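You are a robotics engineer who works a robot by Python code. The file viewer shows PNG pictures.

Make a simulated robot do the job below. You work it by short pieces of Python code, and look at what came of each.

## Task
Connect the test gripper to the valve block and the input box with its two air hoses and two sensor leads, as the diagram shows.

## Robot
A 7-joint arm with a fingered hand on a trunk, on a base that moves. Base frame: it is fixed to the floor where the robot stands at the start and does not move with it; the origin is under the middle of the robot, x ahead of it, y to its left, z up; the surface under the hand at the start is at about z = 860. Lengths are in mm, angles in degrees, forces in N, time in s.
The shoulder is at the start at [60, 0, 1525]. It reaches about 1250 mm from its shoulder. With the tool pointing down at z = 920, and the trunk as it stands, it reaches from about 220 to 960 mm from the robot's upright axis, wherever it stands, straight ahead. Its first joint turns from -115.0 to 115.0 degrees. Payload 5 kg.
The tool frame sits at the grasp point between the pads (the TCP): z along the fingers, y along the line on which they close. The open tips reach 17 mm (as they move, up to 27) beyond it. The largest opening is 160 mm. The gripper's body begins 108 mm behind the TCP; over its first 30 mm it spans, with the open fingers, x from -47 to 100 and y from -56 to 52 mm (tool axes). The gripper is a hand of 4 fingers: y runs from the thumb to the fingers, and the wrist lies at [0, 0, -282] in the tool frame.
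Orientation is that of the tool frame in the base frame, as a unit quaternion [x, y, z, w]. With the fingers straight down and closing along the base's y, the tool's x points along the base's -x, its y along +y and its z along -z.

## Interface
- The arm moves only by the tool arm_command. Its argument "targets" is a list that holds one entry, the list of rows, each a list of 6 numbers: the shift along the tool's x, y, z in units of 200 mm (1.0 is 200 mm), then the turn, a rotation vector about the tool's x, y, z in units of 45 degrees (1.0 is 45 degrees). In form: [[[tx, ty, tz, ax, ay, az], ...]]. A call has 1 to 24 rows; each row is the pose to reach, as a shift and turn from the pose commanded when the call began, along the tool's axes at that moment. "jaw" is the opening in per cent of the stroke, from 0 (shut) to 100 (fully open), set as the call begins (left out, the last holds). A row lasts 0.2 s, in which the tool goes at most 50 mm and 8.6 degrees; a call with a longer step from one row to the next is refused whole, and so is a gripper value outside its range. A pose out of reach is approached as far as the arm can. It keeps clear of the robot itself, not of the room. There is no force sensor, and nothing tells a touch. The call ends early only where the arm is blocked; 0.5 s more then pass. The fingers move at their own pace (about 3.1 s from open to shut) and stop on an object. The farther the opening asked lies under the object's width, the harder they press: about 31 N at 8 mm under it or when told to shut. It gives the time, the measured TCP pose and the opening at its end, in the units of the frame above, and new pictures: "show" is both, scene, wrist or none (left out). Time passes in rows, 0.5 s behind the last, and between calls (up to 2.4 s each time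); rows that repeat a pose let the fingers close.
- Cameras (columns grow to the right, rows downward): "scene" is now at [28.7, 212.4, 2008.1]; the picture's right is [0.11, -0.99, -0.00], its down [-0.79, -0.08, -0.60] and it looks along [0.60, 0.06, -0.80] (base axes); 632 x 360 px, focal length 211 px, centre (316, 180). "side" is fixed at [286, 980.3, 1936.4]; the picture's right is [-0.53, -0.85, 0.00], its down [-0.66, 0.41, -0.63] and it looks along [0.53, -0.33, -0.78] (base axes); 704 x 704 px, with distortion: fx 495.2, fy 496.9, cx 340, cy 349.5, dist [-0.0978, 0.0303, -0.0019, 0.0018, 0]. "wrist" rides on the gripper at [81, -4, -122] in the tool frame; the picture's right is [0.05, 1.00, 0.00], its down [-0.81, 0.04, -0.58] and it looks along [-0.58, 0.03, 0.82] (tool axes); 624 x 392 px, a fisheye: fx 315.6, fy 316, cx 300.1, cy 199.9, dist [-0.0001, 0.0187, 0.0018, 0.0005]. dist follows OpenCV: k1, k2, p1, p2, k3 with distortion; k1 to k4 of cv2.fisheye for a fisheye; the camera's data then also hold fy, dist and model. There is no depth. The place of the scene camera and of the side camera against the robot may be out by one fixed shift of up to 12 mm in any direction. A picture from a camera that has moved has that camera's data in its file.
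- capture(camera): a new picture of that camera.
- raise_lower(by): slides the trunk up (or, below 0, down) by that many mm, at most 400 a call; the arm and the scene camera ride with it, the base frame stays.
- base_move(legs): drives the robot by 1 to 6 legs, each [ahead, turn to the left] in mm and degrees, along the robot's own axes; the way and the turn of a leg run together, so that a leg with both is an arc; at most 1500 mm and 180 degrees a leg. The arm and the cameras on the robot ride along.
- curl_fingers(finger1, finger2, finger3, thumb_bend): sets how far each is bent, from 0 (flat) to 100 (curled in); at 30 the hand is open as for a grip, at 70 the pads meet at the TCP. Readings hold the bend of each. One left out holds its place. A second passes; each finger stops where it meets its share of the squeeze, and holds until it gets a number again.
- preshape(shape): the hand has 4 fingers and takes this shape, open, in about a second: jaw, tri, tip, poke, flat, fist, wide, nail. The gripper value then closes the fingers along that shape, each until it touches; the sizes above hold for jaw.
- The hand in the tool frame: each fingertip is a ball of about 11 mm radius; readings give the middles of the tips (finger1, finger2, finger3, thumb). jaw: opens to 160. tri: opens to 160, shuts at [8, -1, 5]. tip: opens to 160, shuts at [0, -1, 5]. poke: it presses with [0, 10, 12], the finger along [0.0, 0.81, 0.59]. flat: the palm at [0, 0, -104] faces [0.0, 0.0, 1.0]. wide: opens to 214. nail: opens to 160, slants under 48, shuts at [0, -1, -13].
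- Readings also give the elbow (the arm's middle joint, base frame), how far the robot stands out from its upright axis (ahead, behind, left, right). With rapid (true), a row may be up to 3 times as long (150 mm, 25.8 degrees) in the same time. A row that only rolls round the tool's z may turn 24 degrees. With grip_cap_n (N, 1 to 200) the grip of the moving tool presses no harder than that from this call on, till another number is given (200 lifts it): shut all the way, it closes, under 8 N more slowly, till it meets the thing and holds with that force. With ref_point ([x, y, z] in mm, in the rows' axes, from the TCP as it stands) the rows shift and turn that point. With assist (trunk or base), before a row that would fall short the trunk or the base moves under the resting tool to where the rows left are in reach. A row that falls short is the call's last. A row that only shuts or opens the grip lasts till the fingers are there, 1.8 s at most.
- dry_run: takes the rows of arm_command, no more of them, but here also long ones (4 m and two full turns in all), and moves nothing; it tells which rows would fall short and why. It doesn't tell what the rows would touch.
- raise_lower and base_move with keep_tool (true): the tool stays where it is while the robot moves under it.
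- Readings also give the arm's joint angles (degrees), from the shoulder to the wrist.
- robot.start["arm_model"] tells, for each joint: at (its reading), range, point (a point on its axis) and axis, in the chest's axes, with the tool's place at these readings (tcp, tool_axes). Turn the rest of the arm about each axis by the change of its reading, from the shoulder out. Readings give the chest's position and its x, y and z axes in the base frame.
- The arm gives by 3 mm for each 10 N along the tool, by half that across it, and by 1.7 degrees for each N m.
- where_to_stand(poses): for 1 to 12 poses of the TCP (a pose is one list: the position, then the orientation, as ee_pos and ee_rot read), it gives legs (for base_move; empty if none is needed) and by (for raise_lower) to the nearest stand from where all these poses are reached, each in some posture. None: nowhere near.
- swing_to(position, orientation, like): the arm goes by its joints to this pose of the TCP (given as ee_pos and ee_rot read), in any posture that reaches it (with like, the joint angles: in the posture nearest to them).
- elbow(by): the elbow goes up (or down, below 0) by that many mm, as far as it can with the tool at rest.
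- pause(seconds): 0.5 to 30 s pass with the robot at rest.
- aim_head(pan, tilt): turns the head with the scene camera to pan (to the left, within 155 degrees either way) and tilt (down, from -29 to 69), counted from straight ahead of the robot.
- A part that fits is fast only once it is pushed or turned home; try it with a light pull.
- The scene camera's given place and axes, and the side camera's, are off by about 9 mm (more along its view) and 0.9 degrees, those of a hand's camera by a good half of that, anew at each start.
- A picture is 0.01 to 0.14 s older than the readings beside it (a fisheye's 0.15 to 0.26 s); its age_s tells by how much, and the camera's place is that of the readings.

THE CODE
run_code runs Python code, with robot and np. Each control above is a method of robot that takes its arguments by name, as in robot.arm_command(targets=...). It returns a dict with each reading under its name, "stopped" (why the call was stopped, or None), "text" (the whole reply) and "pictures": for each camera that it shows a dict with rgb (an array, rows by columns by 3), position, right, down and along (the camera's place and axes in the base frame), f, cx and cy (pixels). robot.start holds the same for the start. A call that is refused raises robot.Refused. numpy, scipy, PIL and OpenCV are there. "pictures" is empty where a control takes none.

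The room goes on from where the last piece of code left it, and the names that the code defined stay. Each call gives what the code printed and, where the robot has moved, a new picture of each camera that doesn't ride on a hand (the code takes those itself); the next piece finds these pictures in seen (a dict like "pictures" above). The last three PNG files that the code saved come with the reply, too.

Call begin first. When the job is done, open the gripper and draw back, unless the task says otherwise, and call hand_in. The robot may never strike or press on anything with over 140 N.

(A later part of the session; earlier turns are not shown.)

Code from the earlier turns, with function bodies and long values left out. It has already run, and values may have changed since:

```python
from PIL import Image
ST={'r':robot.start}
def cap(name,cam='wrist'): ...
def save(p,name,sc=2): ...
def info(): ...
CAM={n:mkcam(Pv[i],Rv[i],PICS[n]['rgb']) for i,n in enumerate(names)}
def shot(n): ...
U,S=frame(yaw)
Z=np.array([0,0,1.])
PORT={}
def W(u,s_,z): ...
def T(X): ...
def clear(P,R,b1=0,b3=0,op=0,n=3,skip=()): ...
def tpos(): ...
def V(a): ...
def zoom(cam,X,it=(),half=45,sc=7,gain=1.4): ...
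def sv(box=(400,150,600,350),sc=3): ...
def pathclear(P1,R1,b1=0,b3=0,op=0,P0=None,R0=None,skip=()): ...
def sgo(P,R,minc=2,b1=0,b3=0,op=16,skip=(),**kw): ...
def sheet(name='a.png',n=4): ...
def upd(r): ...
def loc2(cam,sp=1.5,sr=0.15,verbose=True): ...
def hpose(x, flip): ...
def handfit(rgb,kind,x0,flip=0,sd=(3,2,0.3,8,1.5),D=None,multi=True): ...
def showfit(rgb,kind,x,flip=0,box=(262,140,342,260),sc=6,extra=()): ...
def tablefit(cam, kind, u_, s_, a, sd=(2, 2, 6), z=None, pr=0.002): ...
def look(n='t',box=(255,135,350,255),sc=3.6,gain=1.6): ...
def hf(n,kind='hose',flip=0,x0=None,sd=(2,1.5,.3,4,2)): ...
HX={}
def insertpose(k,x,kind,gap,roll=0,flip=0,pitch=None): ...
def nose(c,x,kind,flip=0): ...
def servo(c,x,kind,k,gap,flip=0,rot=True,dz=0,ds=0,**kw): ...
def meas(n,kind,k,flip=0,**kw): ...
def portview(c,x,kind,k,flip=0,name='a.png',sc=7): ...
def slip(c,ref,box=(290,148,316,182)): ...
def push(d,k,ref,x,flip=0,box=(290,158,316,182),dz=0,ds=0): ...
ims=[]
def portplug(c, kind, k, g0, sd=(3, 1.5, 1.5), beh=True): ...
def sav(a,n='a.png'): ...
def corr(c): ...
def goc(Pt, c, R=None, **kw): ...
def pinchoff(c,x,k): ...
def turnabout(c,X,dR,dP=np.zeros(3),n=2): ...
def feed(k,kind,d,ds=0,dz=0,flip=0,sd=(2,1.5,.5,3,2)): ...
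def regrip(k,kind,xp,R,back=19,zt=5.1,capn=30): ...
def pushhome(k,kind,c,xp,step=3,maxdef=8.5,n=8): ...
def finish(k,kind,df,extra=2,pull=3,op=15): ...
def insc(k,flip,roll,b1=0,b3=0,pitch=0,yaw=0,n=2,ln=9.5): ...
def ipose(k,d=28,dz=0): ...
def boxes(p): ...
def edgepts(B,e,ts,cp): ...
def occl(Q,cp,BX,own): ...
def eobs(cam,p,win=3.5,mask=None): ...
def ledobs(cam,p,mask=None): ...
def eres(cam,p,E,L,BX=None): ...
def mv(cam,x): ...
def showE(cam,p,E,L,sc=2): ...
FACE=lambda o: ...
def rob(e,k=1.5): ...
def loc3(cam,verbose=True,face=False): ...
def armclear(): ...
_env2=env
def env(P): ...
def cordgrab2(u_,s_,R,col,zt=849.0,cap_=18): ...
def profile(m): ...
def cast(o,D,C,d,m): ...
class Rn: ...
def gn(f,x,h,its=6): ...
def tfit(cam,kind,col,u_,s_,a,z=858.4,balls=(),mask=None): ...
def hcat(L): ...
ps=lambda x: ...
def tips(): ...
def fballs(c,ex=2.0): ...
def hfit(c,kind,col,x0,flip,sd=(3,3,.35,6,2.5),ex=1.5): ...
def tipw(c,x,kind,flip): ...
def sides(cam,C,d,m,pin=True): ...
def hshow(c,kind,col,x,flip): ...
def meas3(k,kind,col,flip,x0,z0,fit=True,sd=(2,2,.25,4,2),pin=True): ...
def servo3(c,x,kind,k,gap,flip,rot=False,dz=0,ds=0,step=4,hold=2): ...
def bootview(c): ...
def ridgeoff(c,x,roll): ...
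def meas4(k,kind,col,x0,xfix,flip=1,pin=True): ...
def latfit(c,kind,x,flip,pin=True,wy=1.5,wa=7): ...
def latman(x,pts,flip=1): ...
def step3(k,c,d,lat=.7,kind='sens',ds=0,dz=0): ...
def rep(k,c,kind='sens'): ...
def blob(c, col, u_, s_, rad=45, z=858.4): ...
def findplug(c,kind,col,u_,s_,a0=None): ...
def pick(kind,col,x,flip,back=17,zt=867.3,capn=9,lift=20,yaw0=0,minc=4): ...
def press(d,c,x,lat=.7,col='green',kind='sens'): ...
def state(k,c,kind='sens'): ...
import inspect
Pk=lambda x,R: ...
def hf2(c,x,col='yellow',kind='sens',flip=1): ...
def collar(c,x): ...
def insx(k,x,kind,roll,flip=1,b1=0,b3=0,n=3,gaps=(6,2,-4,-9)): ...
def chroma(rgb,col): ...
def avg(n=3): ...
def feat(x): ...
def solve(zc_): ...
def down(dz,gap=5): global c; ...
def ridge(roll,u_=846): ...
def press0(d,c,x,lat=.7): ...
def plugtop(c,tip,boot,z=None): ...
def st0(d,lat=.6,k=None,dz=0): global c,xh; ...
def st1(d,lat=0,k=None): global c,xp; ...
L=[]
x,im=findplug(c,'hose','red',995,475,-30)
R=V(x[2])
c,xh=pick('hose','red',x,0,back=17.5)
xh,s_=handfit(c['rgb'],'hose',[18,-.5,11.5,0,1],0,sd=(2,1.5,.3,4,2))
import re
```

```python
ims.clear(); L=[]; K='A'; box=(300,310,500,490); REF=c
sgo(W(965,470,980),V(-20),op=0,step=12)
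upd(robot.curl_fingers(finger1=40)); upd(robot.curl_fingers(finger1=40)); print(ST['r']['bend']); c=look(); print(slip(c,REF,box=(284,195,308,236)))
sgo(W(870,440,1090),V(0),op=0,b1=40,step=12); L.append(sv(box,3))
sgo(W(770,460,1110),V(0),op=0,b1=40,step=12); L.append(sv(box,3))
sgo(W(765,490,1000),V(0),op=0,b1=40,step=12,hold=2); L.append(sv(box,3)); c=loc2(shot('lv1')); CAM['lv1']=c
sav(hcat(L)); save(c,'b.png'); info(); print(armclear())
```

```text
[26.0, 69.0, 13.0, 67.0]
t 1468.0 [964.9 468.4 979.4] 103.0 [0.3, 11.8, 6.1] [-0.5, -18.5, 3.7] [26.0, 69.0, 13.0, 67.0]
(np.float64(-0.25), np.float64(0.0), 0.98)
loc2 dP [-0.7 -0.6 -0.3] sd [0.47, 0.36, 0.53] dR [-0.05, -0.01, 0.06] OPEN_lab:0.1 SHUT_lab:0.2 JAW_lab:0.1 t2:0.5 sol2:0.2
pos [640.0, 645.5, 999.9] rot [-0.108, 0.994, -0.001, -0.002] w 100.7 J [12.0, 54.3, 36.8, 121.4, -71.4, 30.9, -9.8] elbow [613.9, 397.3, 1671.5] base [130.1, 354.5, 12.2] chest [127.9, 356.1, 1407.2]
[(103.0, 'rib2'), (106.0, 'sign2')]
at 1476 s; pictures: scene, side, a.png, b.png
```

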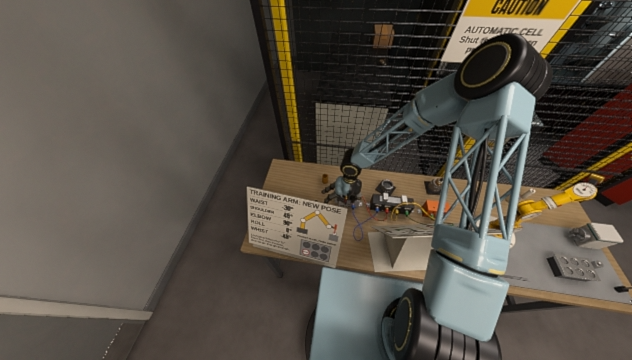

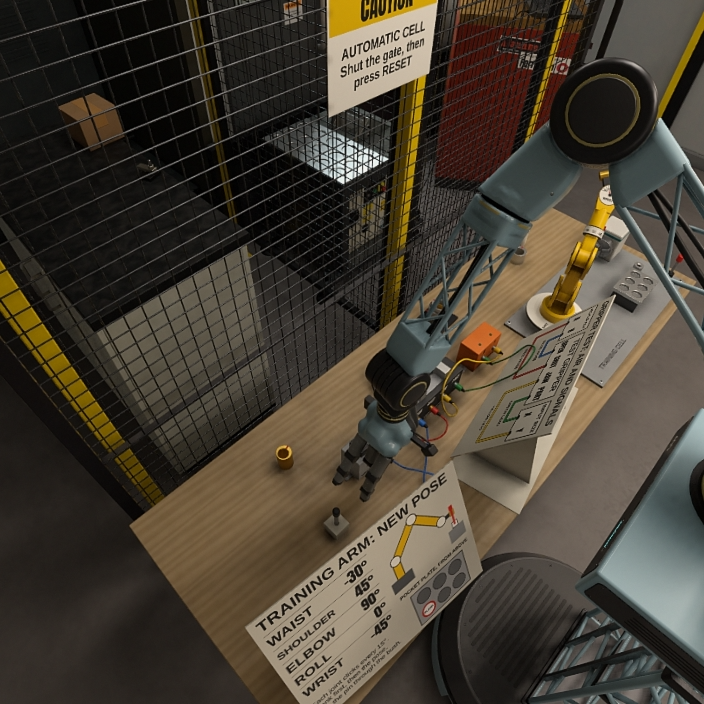

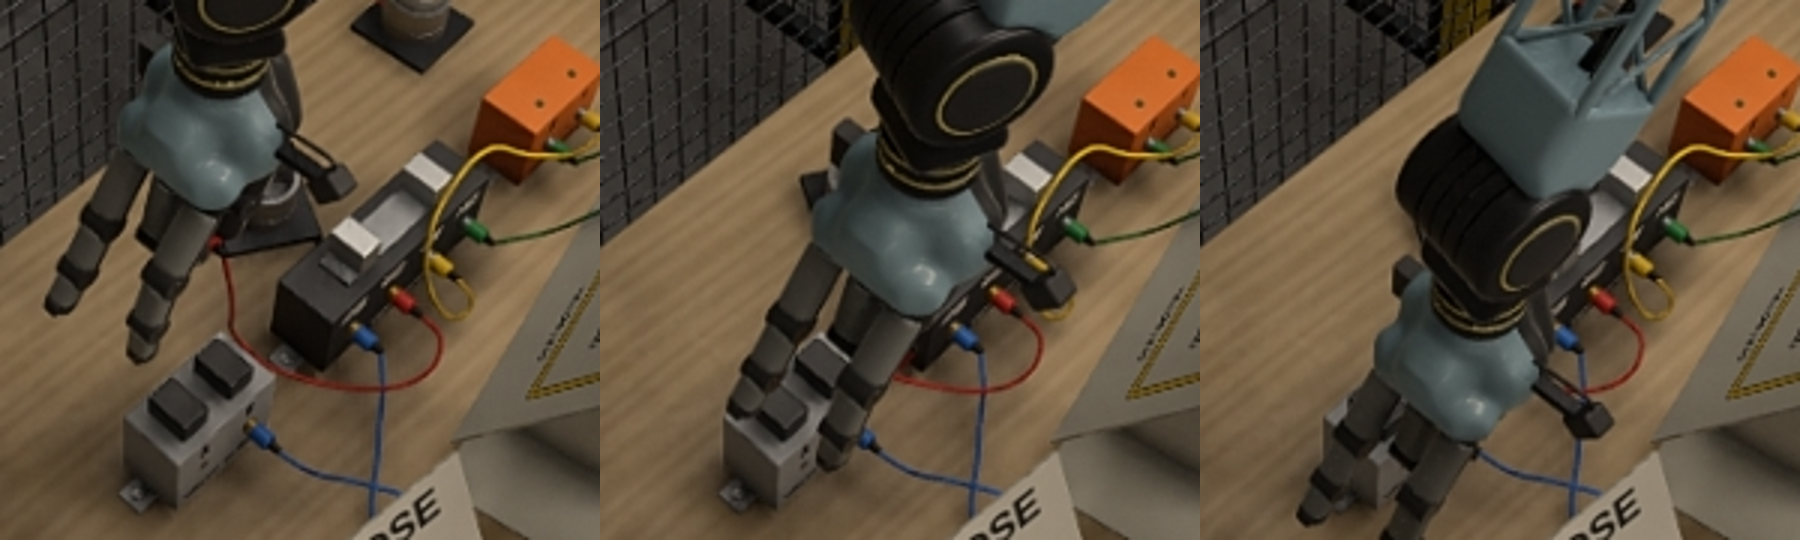

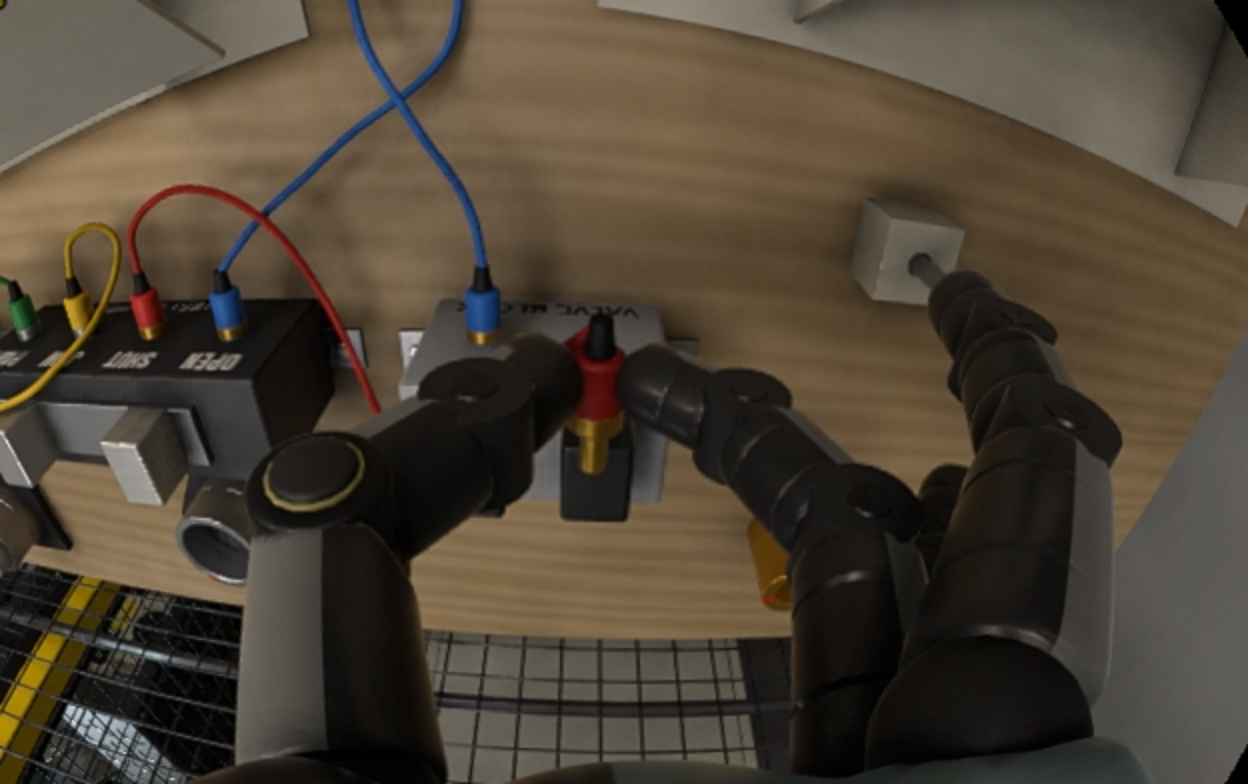

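```python
L=[]; kw=dict(op=0,b1=26,b3=13)
sgo(W(760,470,1100),V(0),step=15,**kw)
sgo(W(720,425,1190),V(0),step=10,**kw); L.append(sv(box,3))
sgo(W(680,420,1150),V(0),step=10,**kw); L.append(sv(box,3)); print(armclear())
sgo(W(700,425,980),V(0),step=10,hold=2,**kw); L.append(sv(box,3)); c=shot('v'); print(armclear())
sav(hcat(L)); save(c,'b.png'); info(); print(slip(c,REF,box=(284,195,308,236)))
```

```text
Traceback (most recent call last):
  File "code271", line 4, in <module>
    sgo(W(680,420,1150),V(0),step=10,**kw); L.append(sv(box,3)); print(armclear())
    ~~~^^^^^^^^^^^^^^^^^^^^^^^^^^^^^^^^^^^
  File "code32", line 8, in sgo
    if c[0]<minc: raise RuntimeError('clearance %s'%(c,))
                  ^^^^^^^^^^^^^^^^^^^^^^^^^^^^^^^^^^^^^^^
RuntimeError: clearance (1.8, 'sign2', 'f1', np.float64(1.0))
at 1481 s; pictures: scene, side
```

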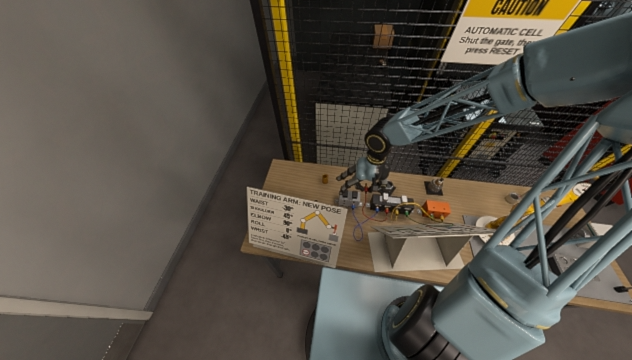

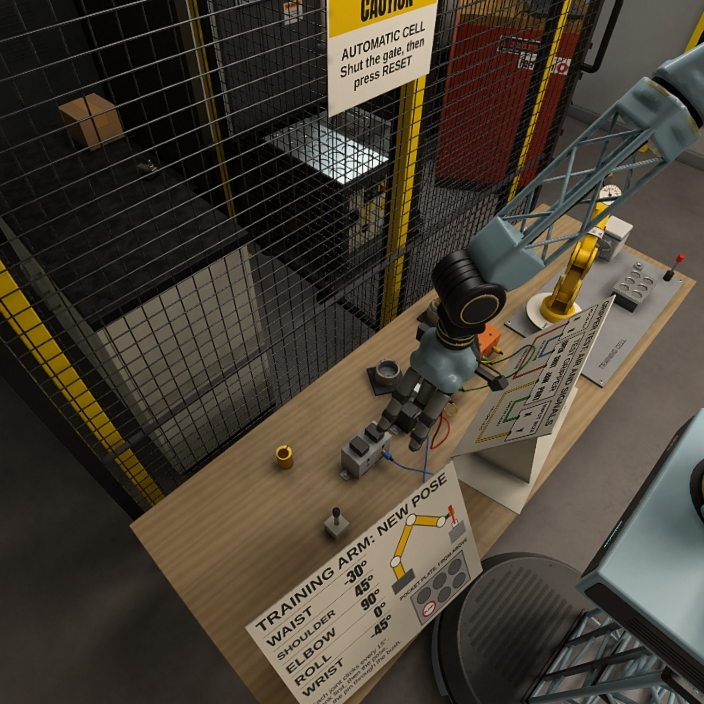

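```python
L=[]; c=shot('v'); save(c,'c.png')
sgo(W(708,420,1100),V(0),step=10,minc=12,**kw); L.append(sv(box,3)); print(armclear())
sgo(W(712,425,980),V(0),step=10,hold=2,minc=10,**kw); L.append(sv(box,3)); c=shot('v'); print(armclear())
sav(hcat(L)); save(c,'b.png'); info(); print(slip(c,REF,box=(284,195,308,236)))
```

```text
[(170.0, 'sign2'), (200.0, 'rib2')]
[(70.0, 'sign2'), (109.0, 'rib2')]
pos [601.6, 569.6, 980.6] rot [-0.111, 0.994, 0.0, -0.002] w 100.6 J [14.3, 52.6, 30.7, 130.2, -86.3, 23.9, 1.1] elbow [610.6, 373.8, 1679.9] base [130.1, 354.5, 12.2] chest [128.0, 355.6, 1408.4]
(np.float64(-0.5), np.float64(-0.5), 0.88)
at 1487 s; pictures: scene, side, c.png, a.png, b.png
```

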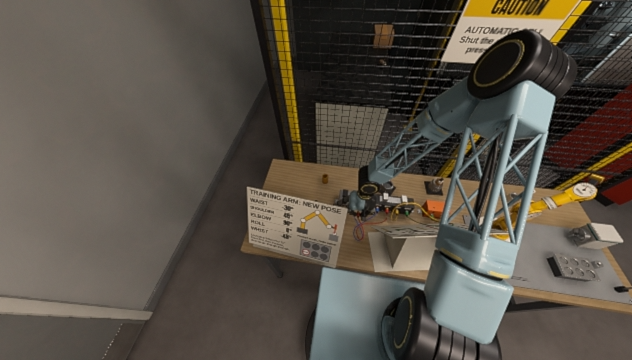

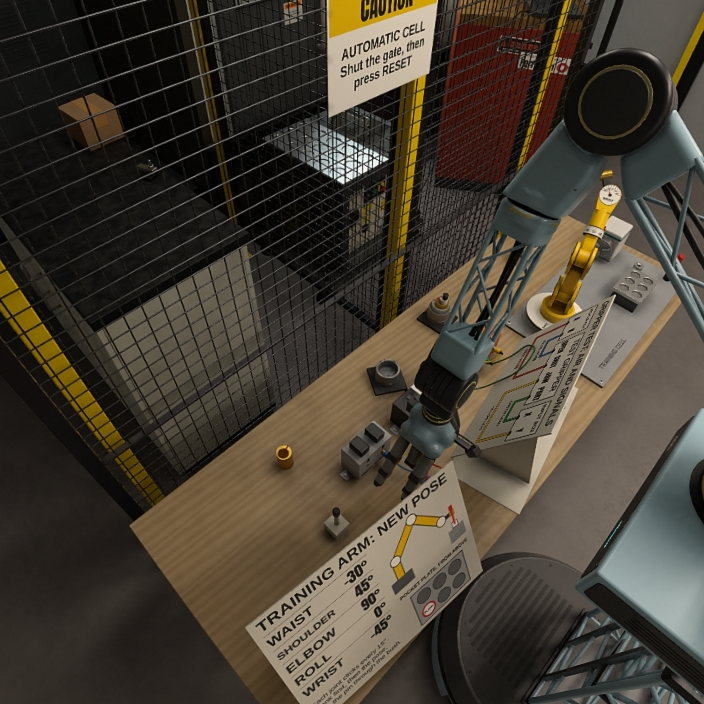

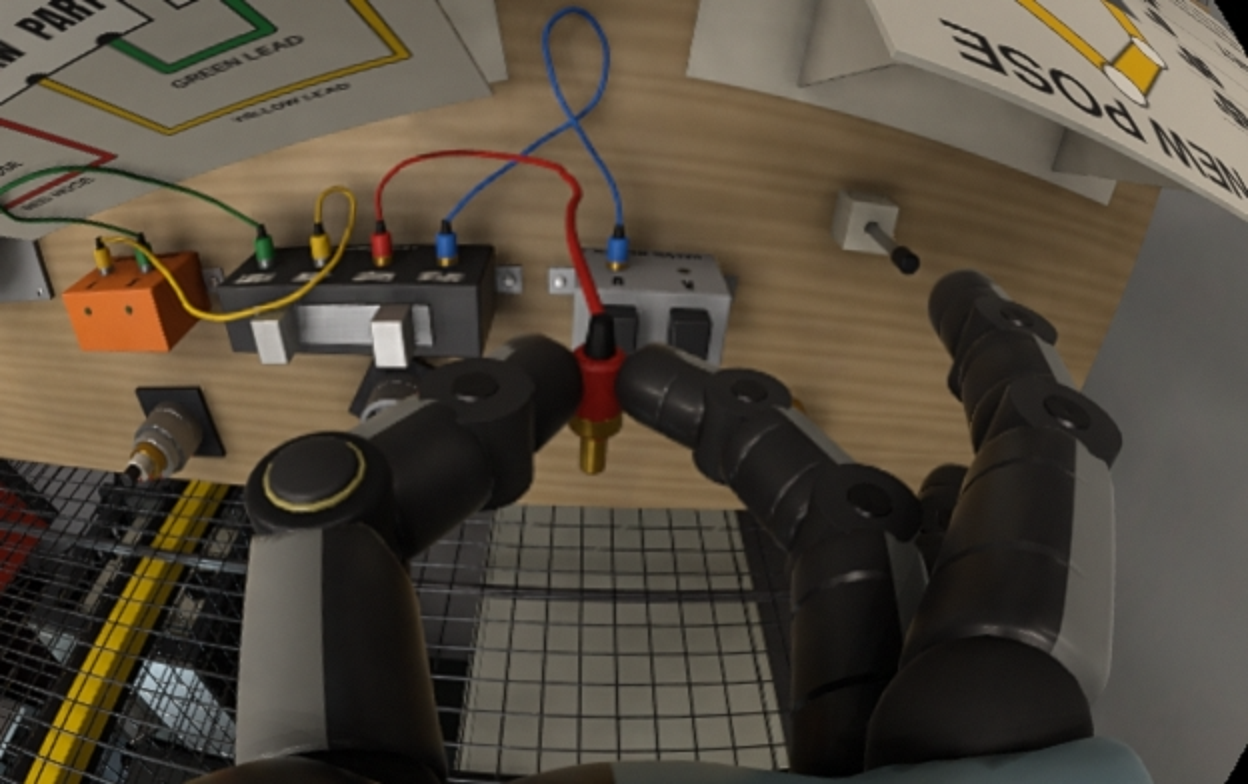

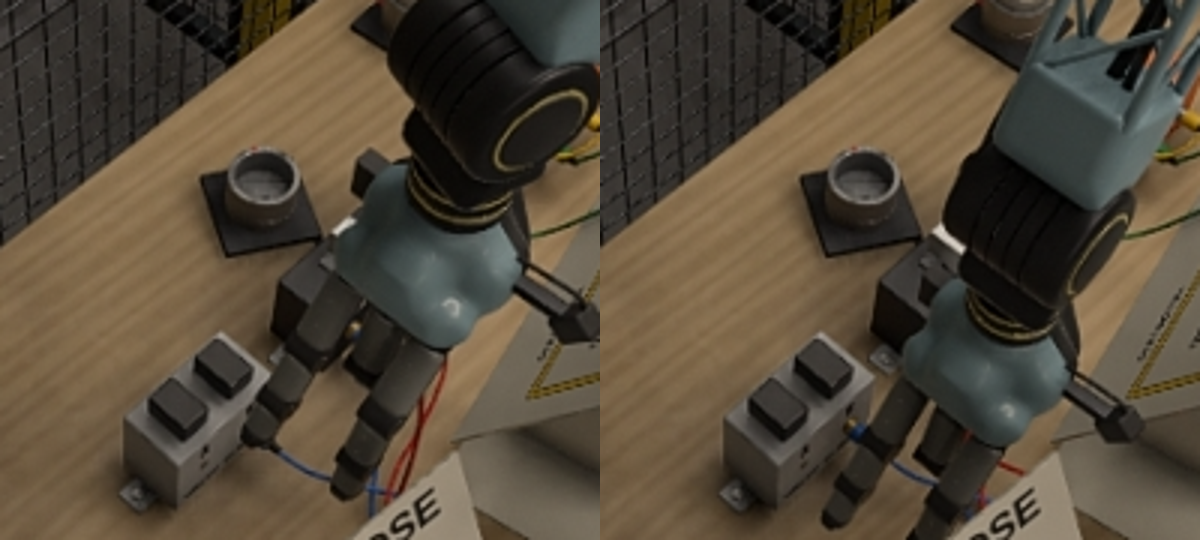

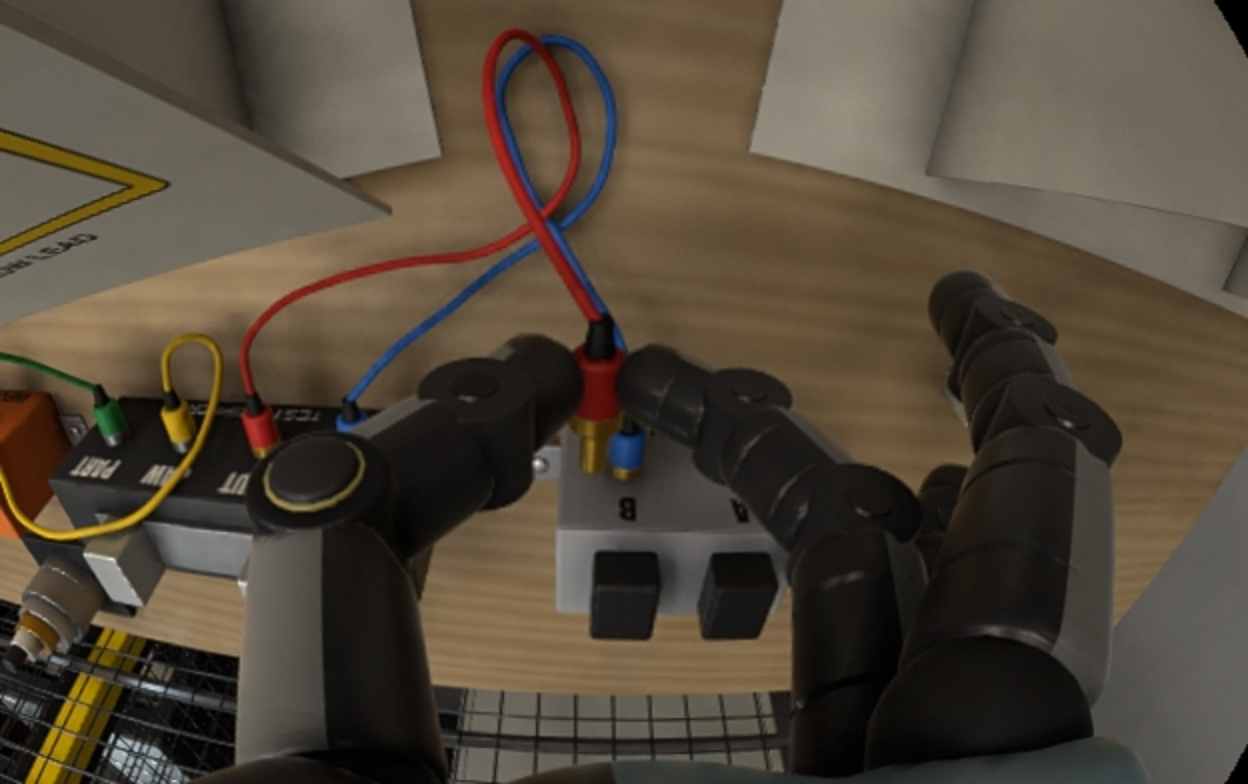

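```python
import inspect
print(tpos(), xh, K, kw)
```

```text
[711.3 424.8 980.6] [18.7 -1.  11.5 -0.2  0.6] A {'op': 0, 'b1': 26, 'b3': 13}
at 1487 s; pictures: none, as the robot has not moved
```

```python
for roll in (0,2,4,6): print(roll,insx('A',xh,'hose',roll,0,26,13))
P,R=insertpose('A',xh,'hose',4,2,0); print(T(P))
print(pathclear(P+60*Z-10*U,R,26,13,0), pathclear(P,R,26,13,0,P0=P+60*Z-10*U,R0=R))
c=cap('wrist'); Image.fromarray(c['rgb']).resize((1248,784)).save('a.png')
s=cap('scene'); Image.fromarray(s['rgb']).resize((1264,720)).save('b.png')
s=cap('side'); Image.fromarray(s['rgb']).resize((1056,1056)).save('c.png')
```

```text
0 [(6.7, 'plugB', 'th'), (20.6, 'sol', 'th'), (25.5, 'lever', 'f3')]
2 [(6.0, 'plugB', 'th'), (20.4, 'sol', 'th'), (29.1, 'lever', 'f3')]
4 [(5.1, 'plugB', 'th'), (20.3, 'sol', 'th'), (30.5, 'lever', 'f3')]
6 [(4.1, 'plugB', 'th'), (20.3, 'sol', 'th'), (31.1, 'lever', 'f3')]
[771.  493.1 904.2]
(30.2, 'lever', 'f3', np.float64(1.0)) (14.4, 'plugB', 'th', np.float64(1.0))
at 1487 s; pictures: a.png, b.png, c.png
```

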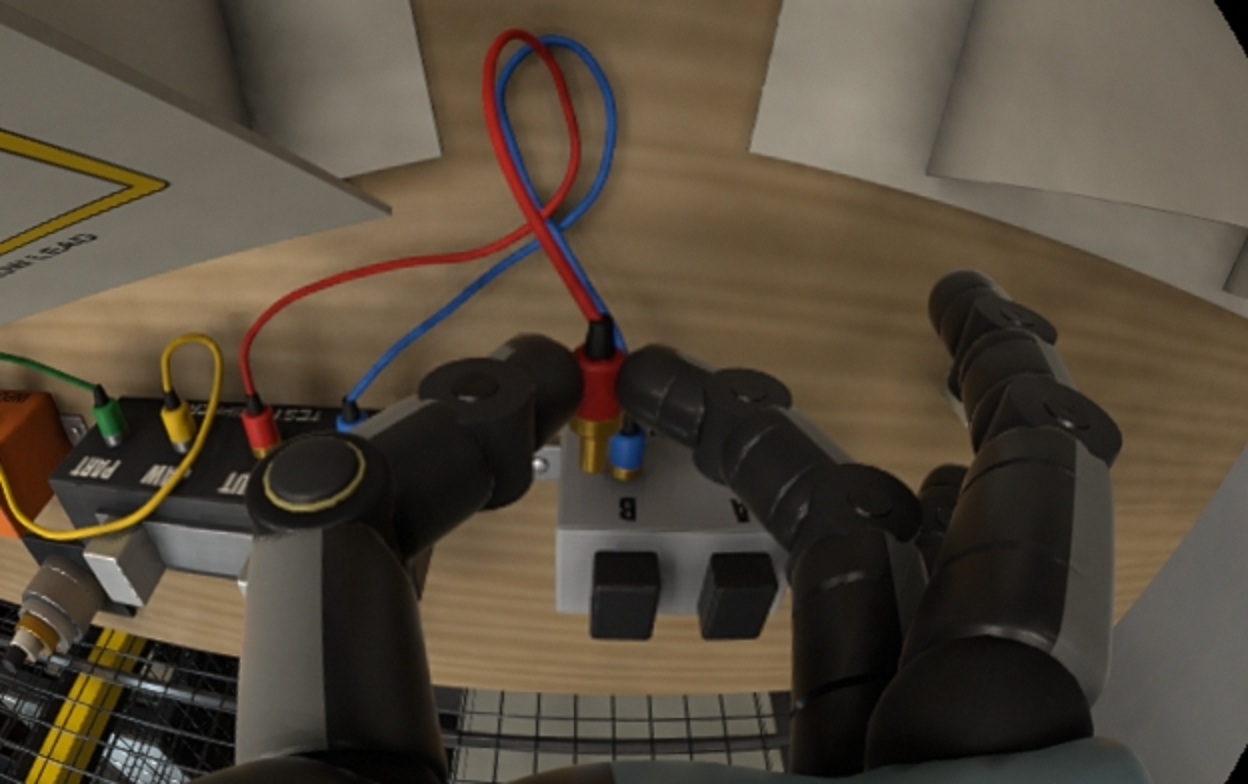

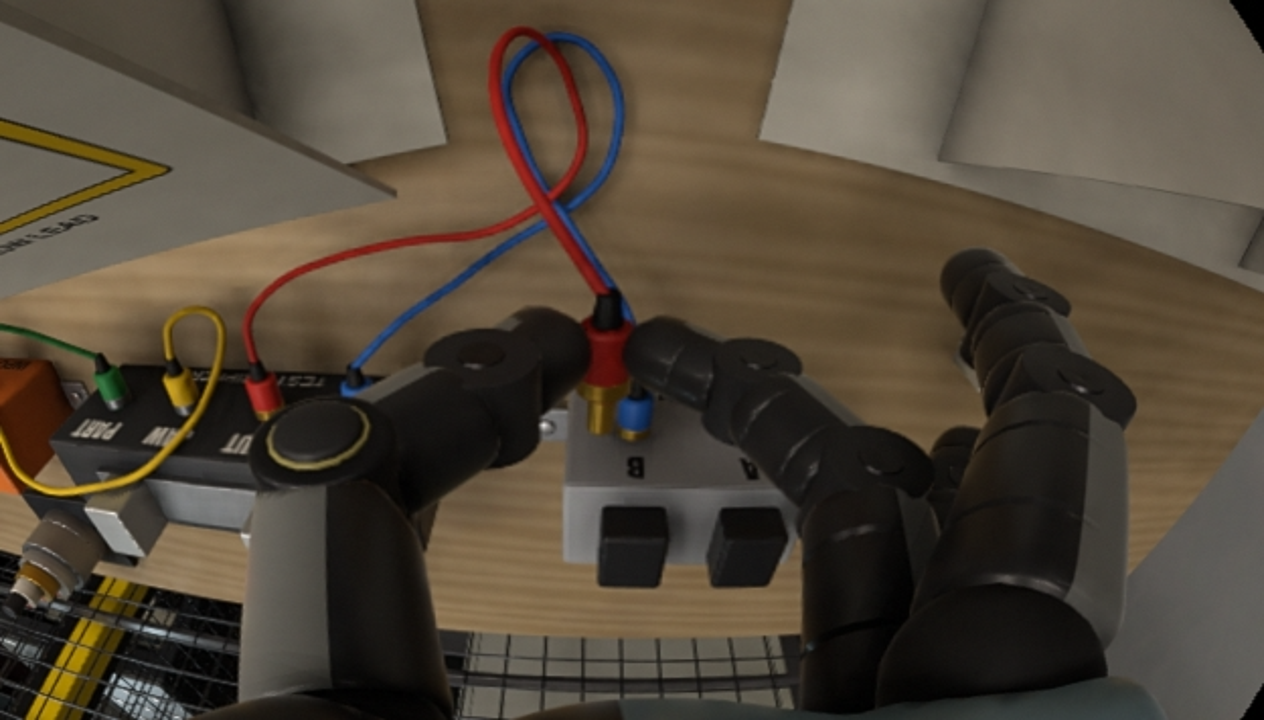

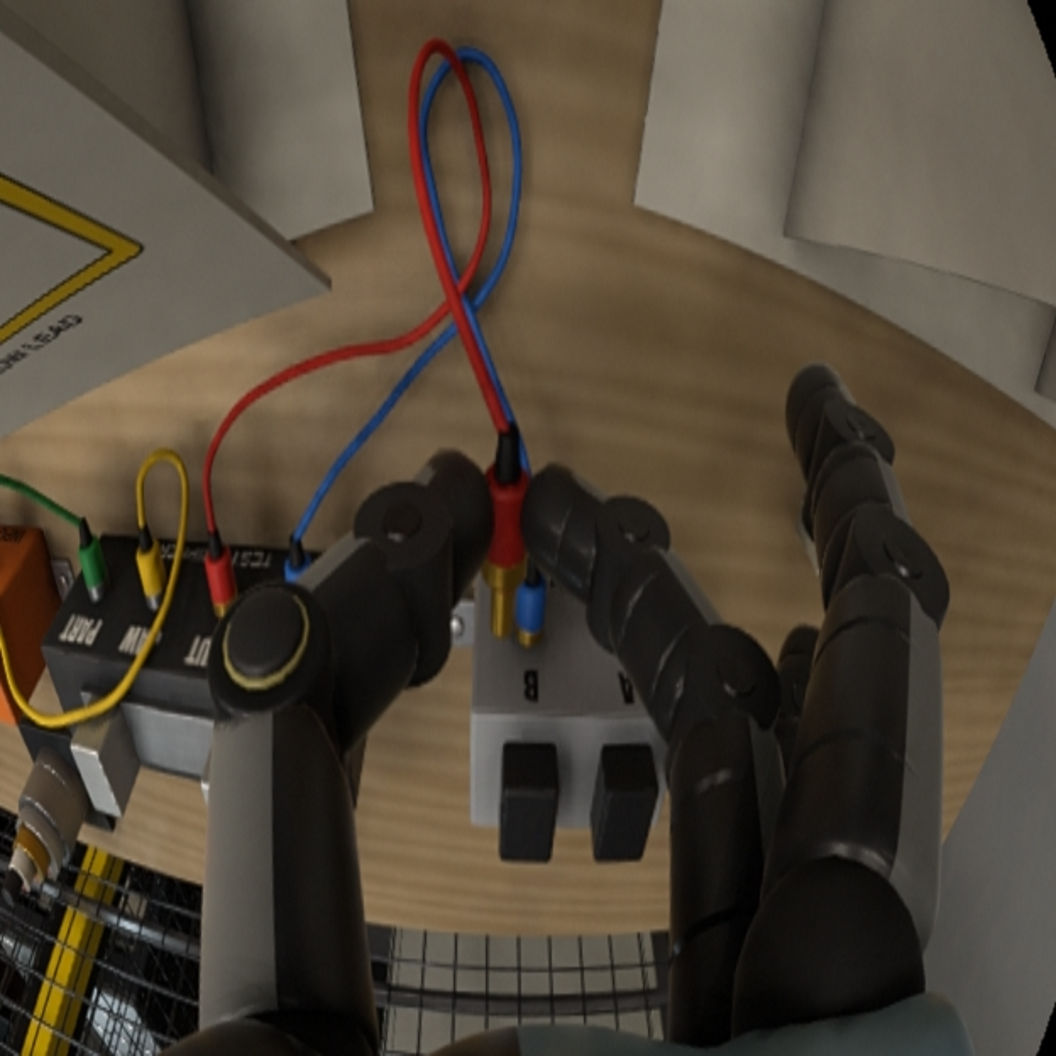

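```python
P,R=insertpose('A',xh,'hose',8,2,0)
sgo(P+45*Z-10*U,R,step=12,hold=1,**kw)
ims.clear(); HX['x']=xh
c,xh=hf('m','hose',0,sd=(.6,1,1,2,1.5))
P,R=insertpose('A',xh,'hose',8,2,0)
sgo(P,R,step=8,hold=1,**kw)
c,xh=meas('m','hose',K,sd=(.3,1,1,2,1.5))
portview(c,xh,'hose',K,0,'b.png')
Image.fromarray(c['rgb']).resize((1248,784)).save('a.png')
```

```text
m 1488.9 [755.7 493.7 948. ] 100.5 [0.3, 11.8, 6.1] [-0.5, -18.5, 3.7] [28.0, 69.0, 13.0, 67.0]
   hand [18.75, -1.04, 11.42, -0.43, 0.42] 0.6
m 1490.7 [766.6 493.4 902.5] 100.5 [0.3, 11.8, 6.1] [-0.5, -18.5, 3.7] [28.0, 69.0, 13.0, 67.0]
   hand [18.8, -1.04, 11.23, -0.23, 0.07] 0.52
loc2 dP [-0.8 -0.2  0.5] sd [0.37, 0.21, 0.34] dR [-0.1, 0.03, 0.04] A:0.6 A_lab:0.2 OPEN_lab:0.2 sol2:0.2
   tip-port [-9.08, 0.36, -1.33] dir [ 0.4 -0.6]
at 1491 s; pictures: scene, side, b.png, a.png
```

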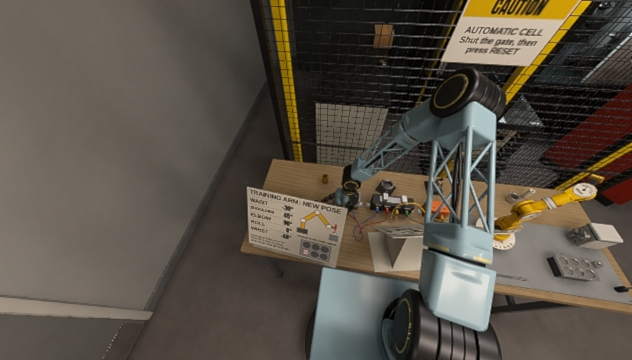

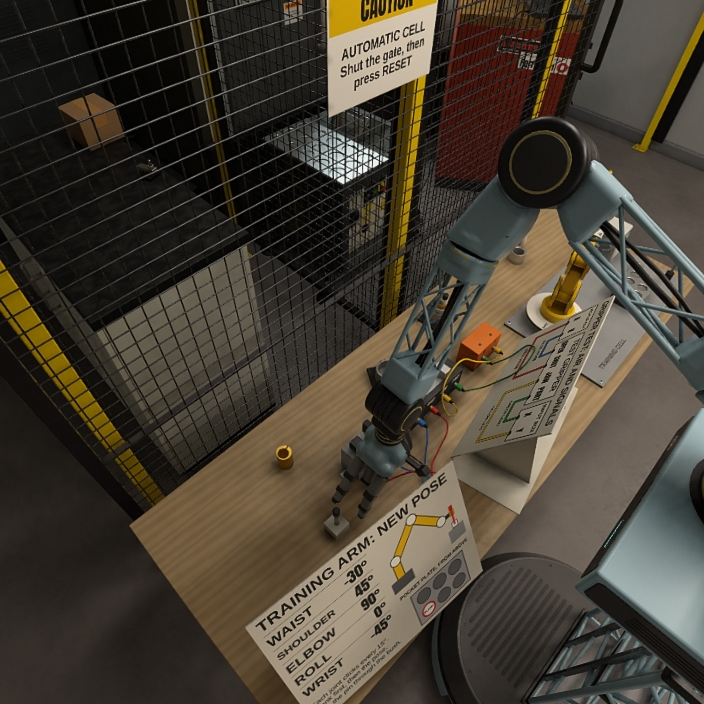

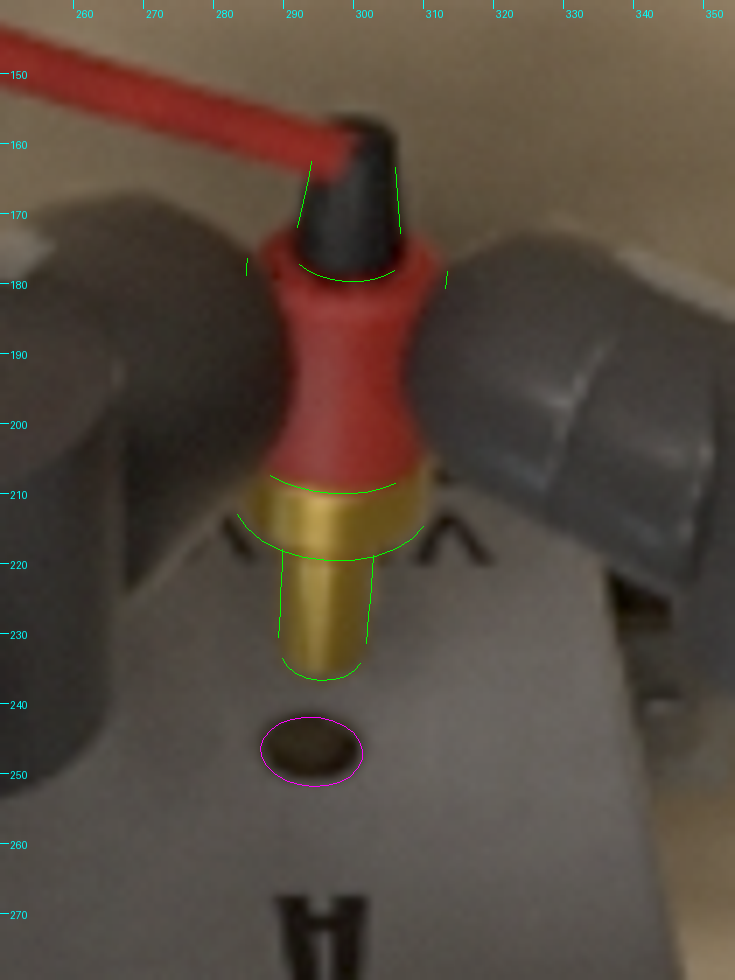

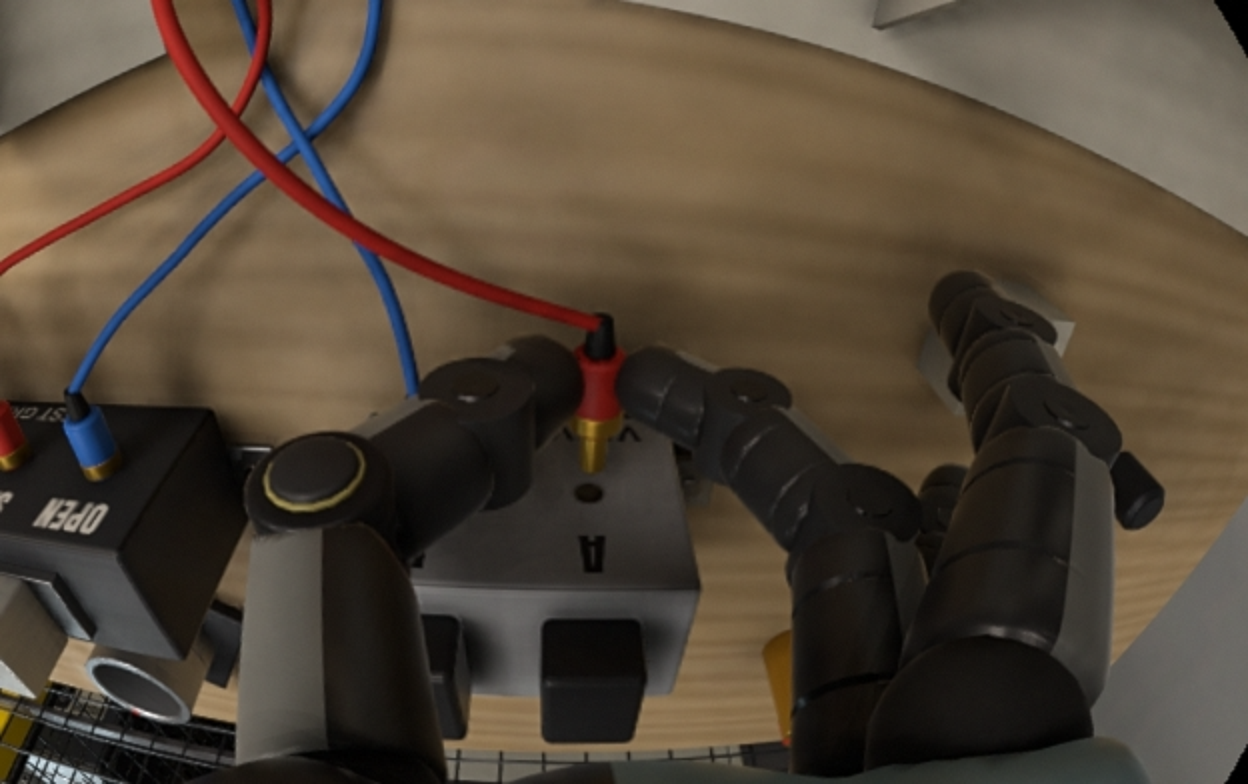

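```python
servo(c,xh,'hose',K,3,rot=False)
c,xh=meas('m','hose',K,sd=(.3,1,1,2,1.5))
im1=portview(c,xh,'hose',K,0,None)
tp,dw=nose(c,xh,'hose',0); e=T(tp-PORT[K])
if np.hypot(e[1],e[2])>.5:
    servo(c,xh,'hose',K,2,rot=False)
    c,xh=meas('m','hose',K,sd=(.3,1,1,2,1.5))
im2=portview(c,xh,'hose',K,0,None)
Image.fromarray(np.hstack([im1,im2])).save('a.png')
```

```text
m 1491.8 [773.4 492.8 904.7] 100.5 [0.3, 11.8, 6.1] [-0.5, -18.5, 3.7] [28.0, 69.0, 13.0, 67.0]
   hand [18.79, -1.01, 11.42, -0.31, 0.7] 0.54
loc2 dP [-1.7  0.2 -0.7] sd [0.38, 0.21, 0.34] dR [-0.02, 0.03, 0.06] A:1.3 A_lab:0.1 OPEN_lab:0.5 t2:0.7 sol2:0.2
   tip-port [-3.26, 0.21, -0.15] dir [0.3 0. ]
at 1492 s; pictures: scene, side, a.png
```

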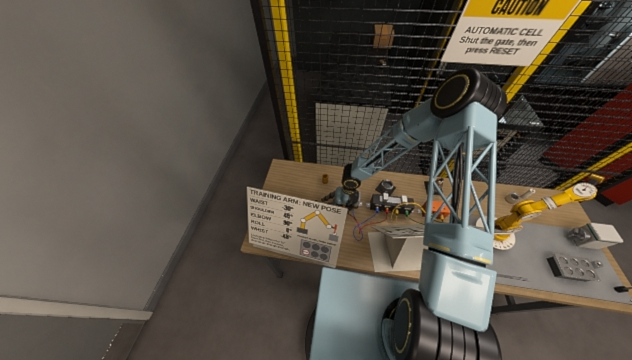

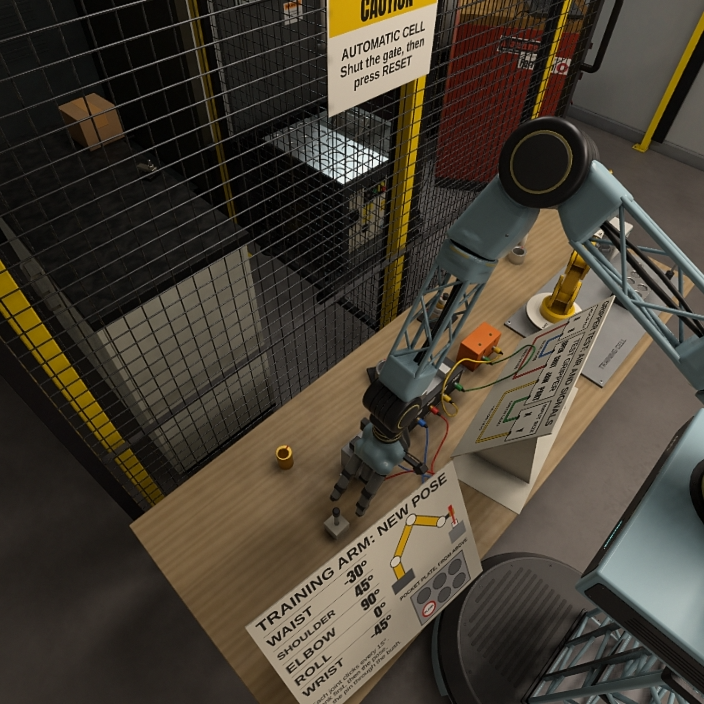

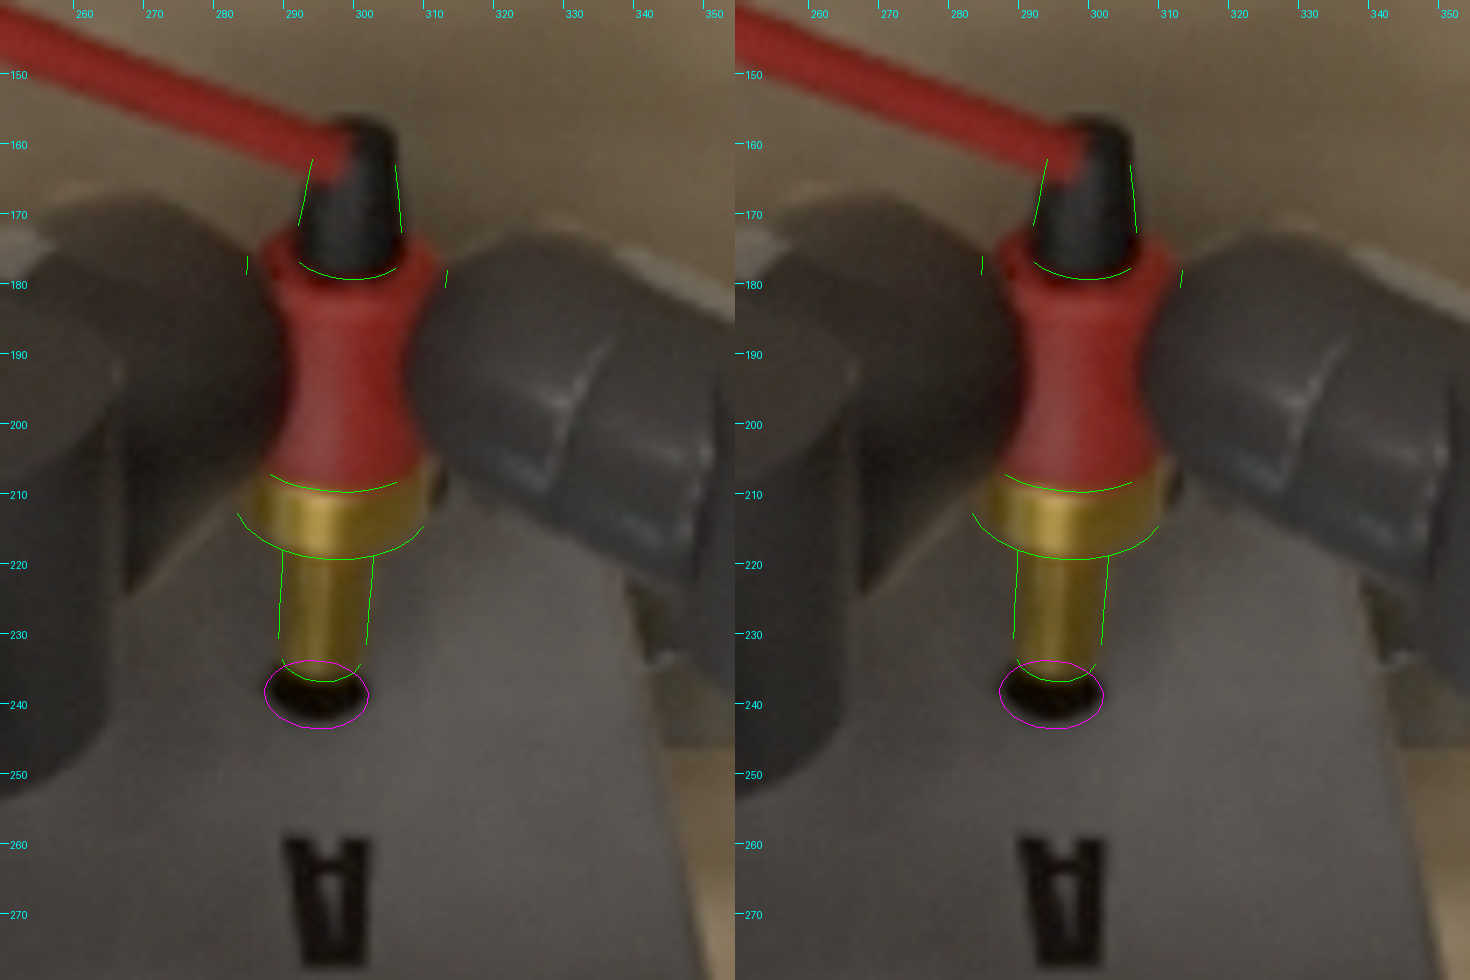

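```python
ims.clear(); CUM=[e[0]]
for d in (1.8,1.5,1.5):
    e=st0(d,.6,dz=-.2)
    if abs(xh[4])>4 or abs(xh[3])>3: break
sheet('a.png',4)
```

```text
cmd -1.5 tip-port [-0.36, -0.23, 0.19] dir [ 0.4 -0.3] hand [18.7, -1.0, 11.4, -0.2, 0.3] 0.55
  cmd 0.0 tip-port [0.46, 0.14, -0.51] dir [ 0.3 -0.7] hand [18.7, -1.0, 11.5, -0.3, -0.1] 0.54
  cmd 1.5 tip-port [1.98, 0.62, -0.96] dir [ 0.4 -1.1] hand [18.7, -1.0, 11.5, -0.2, -0.5] 0.53
at 1494 s; pictures: scene, side, a.png
```

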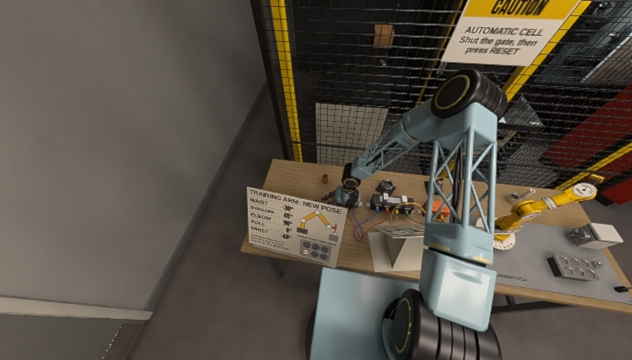

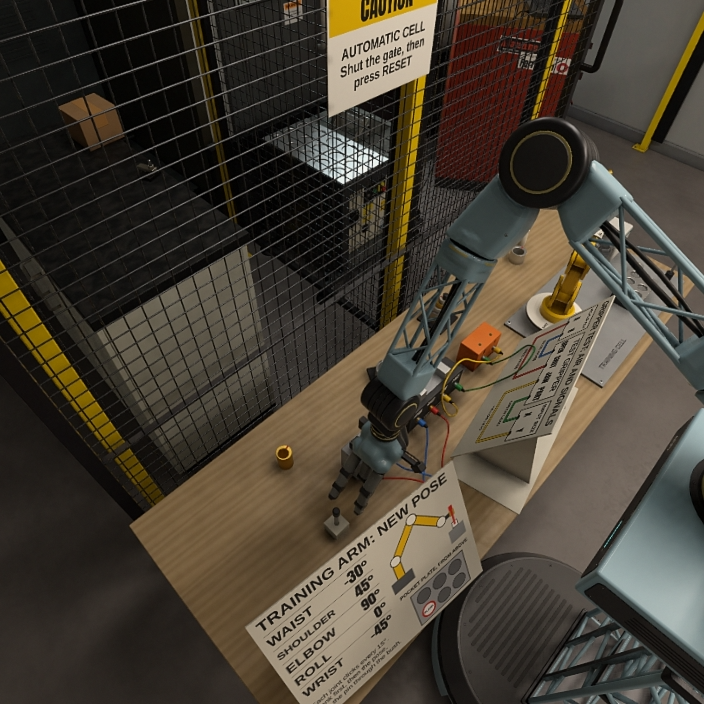

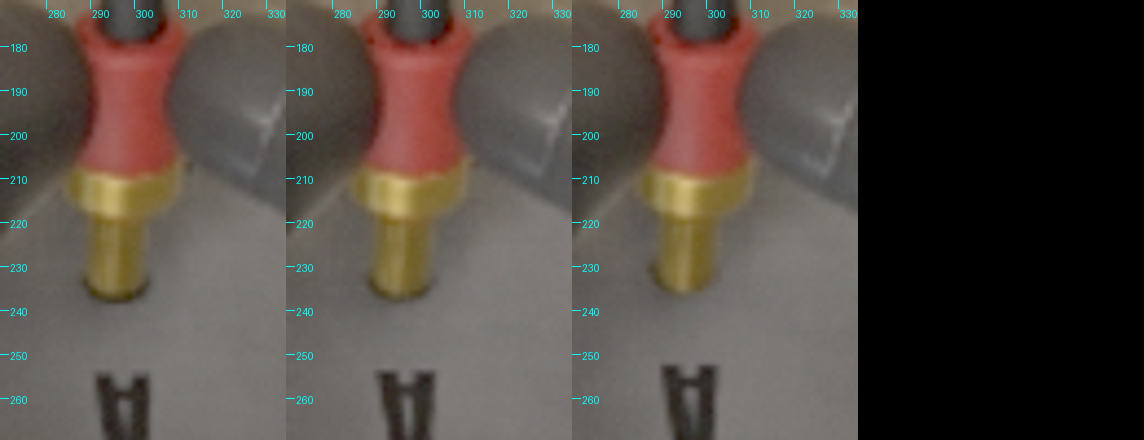

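```python
ims.clear(); REF=c; xh=np.array([18.75,-1.02,11.4,-0.25,0.3])
for d in (2.5,2.5,2.5):
    e=st1(d,.5)
    if CUM[0]-e[0]>2.5: break
sheet('a.png',4)
```

```text
cmd 4.0 tip-port [3.54, 0.12, -0.17] lag 0.5 slip [0.0, 0.0, 0.99] [0.3, 11.8, 6.1] [-0.5, -18.5, 3.7]   in port: gap,yaw,pitch [13.73, 0.1, -0.39] 0.56
  cmd 6.5 tip-port [6.42, 0.24, -0.49] lag 0.1 slip [0.25, -0.75, 0.98] [0.3, 11.8, 6.1] [-0.5, -18.5, 3.7]   in port: gap,yaw,pitch [11.79, 0.23, -1.04] 0.55
  cmd 9.0 tip-port [8.13, -0.22, -0.8] lag 0.9 slip [0.25, -1.25, 0.95] [0.3, 11.8, 6.1] [-0.5, -18.5, 3.7]   in port: gap,yaw,pitch [10.21, 0.97, -0.65] 0.52
at 1496 s; pictures: scene, side, a.png
```

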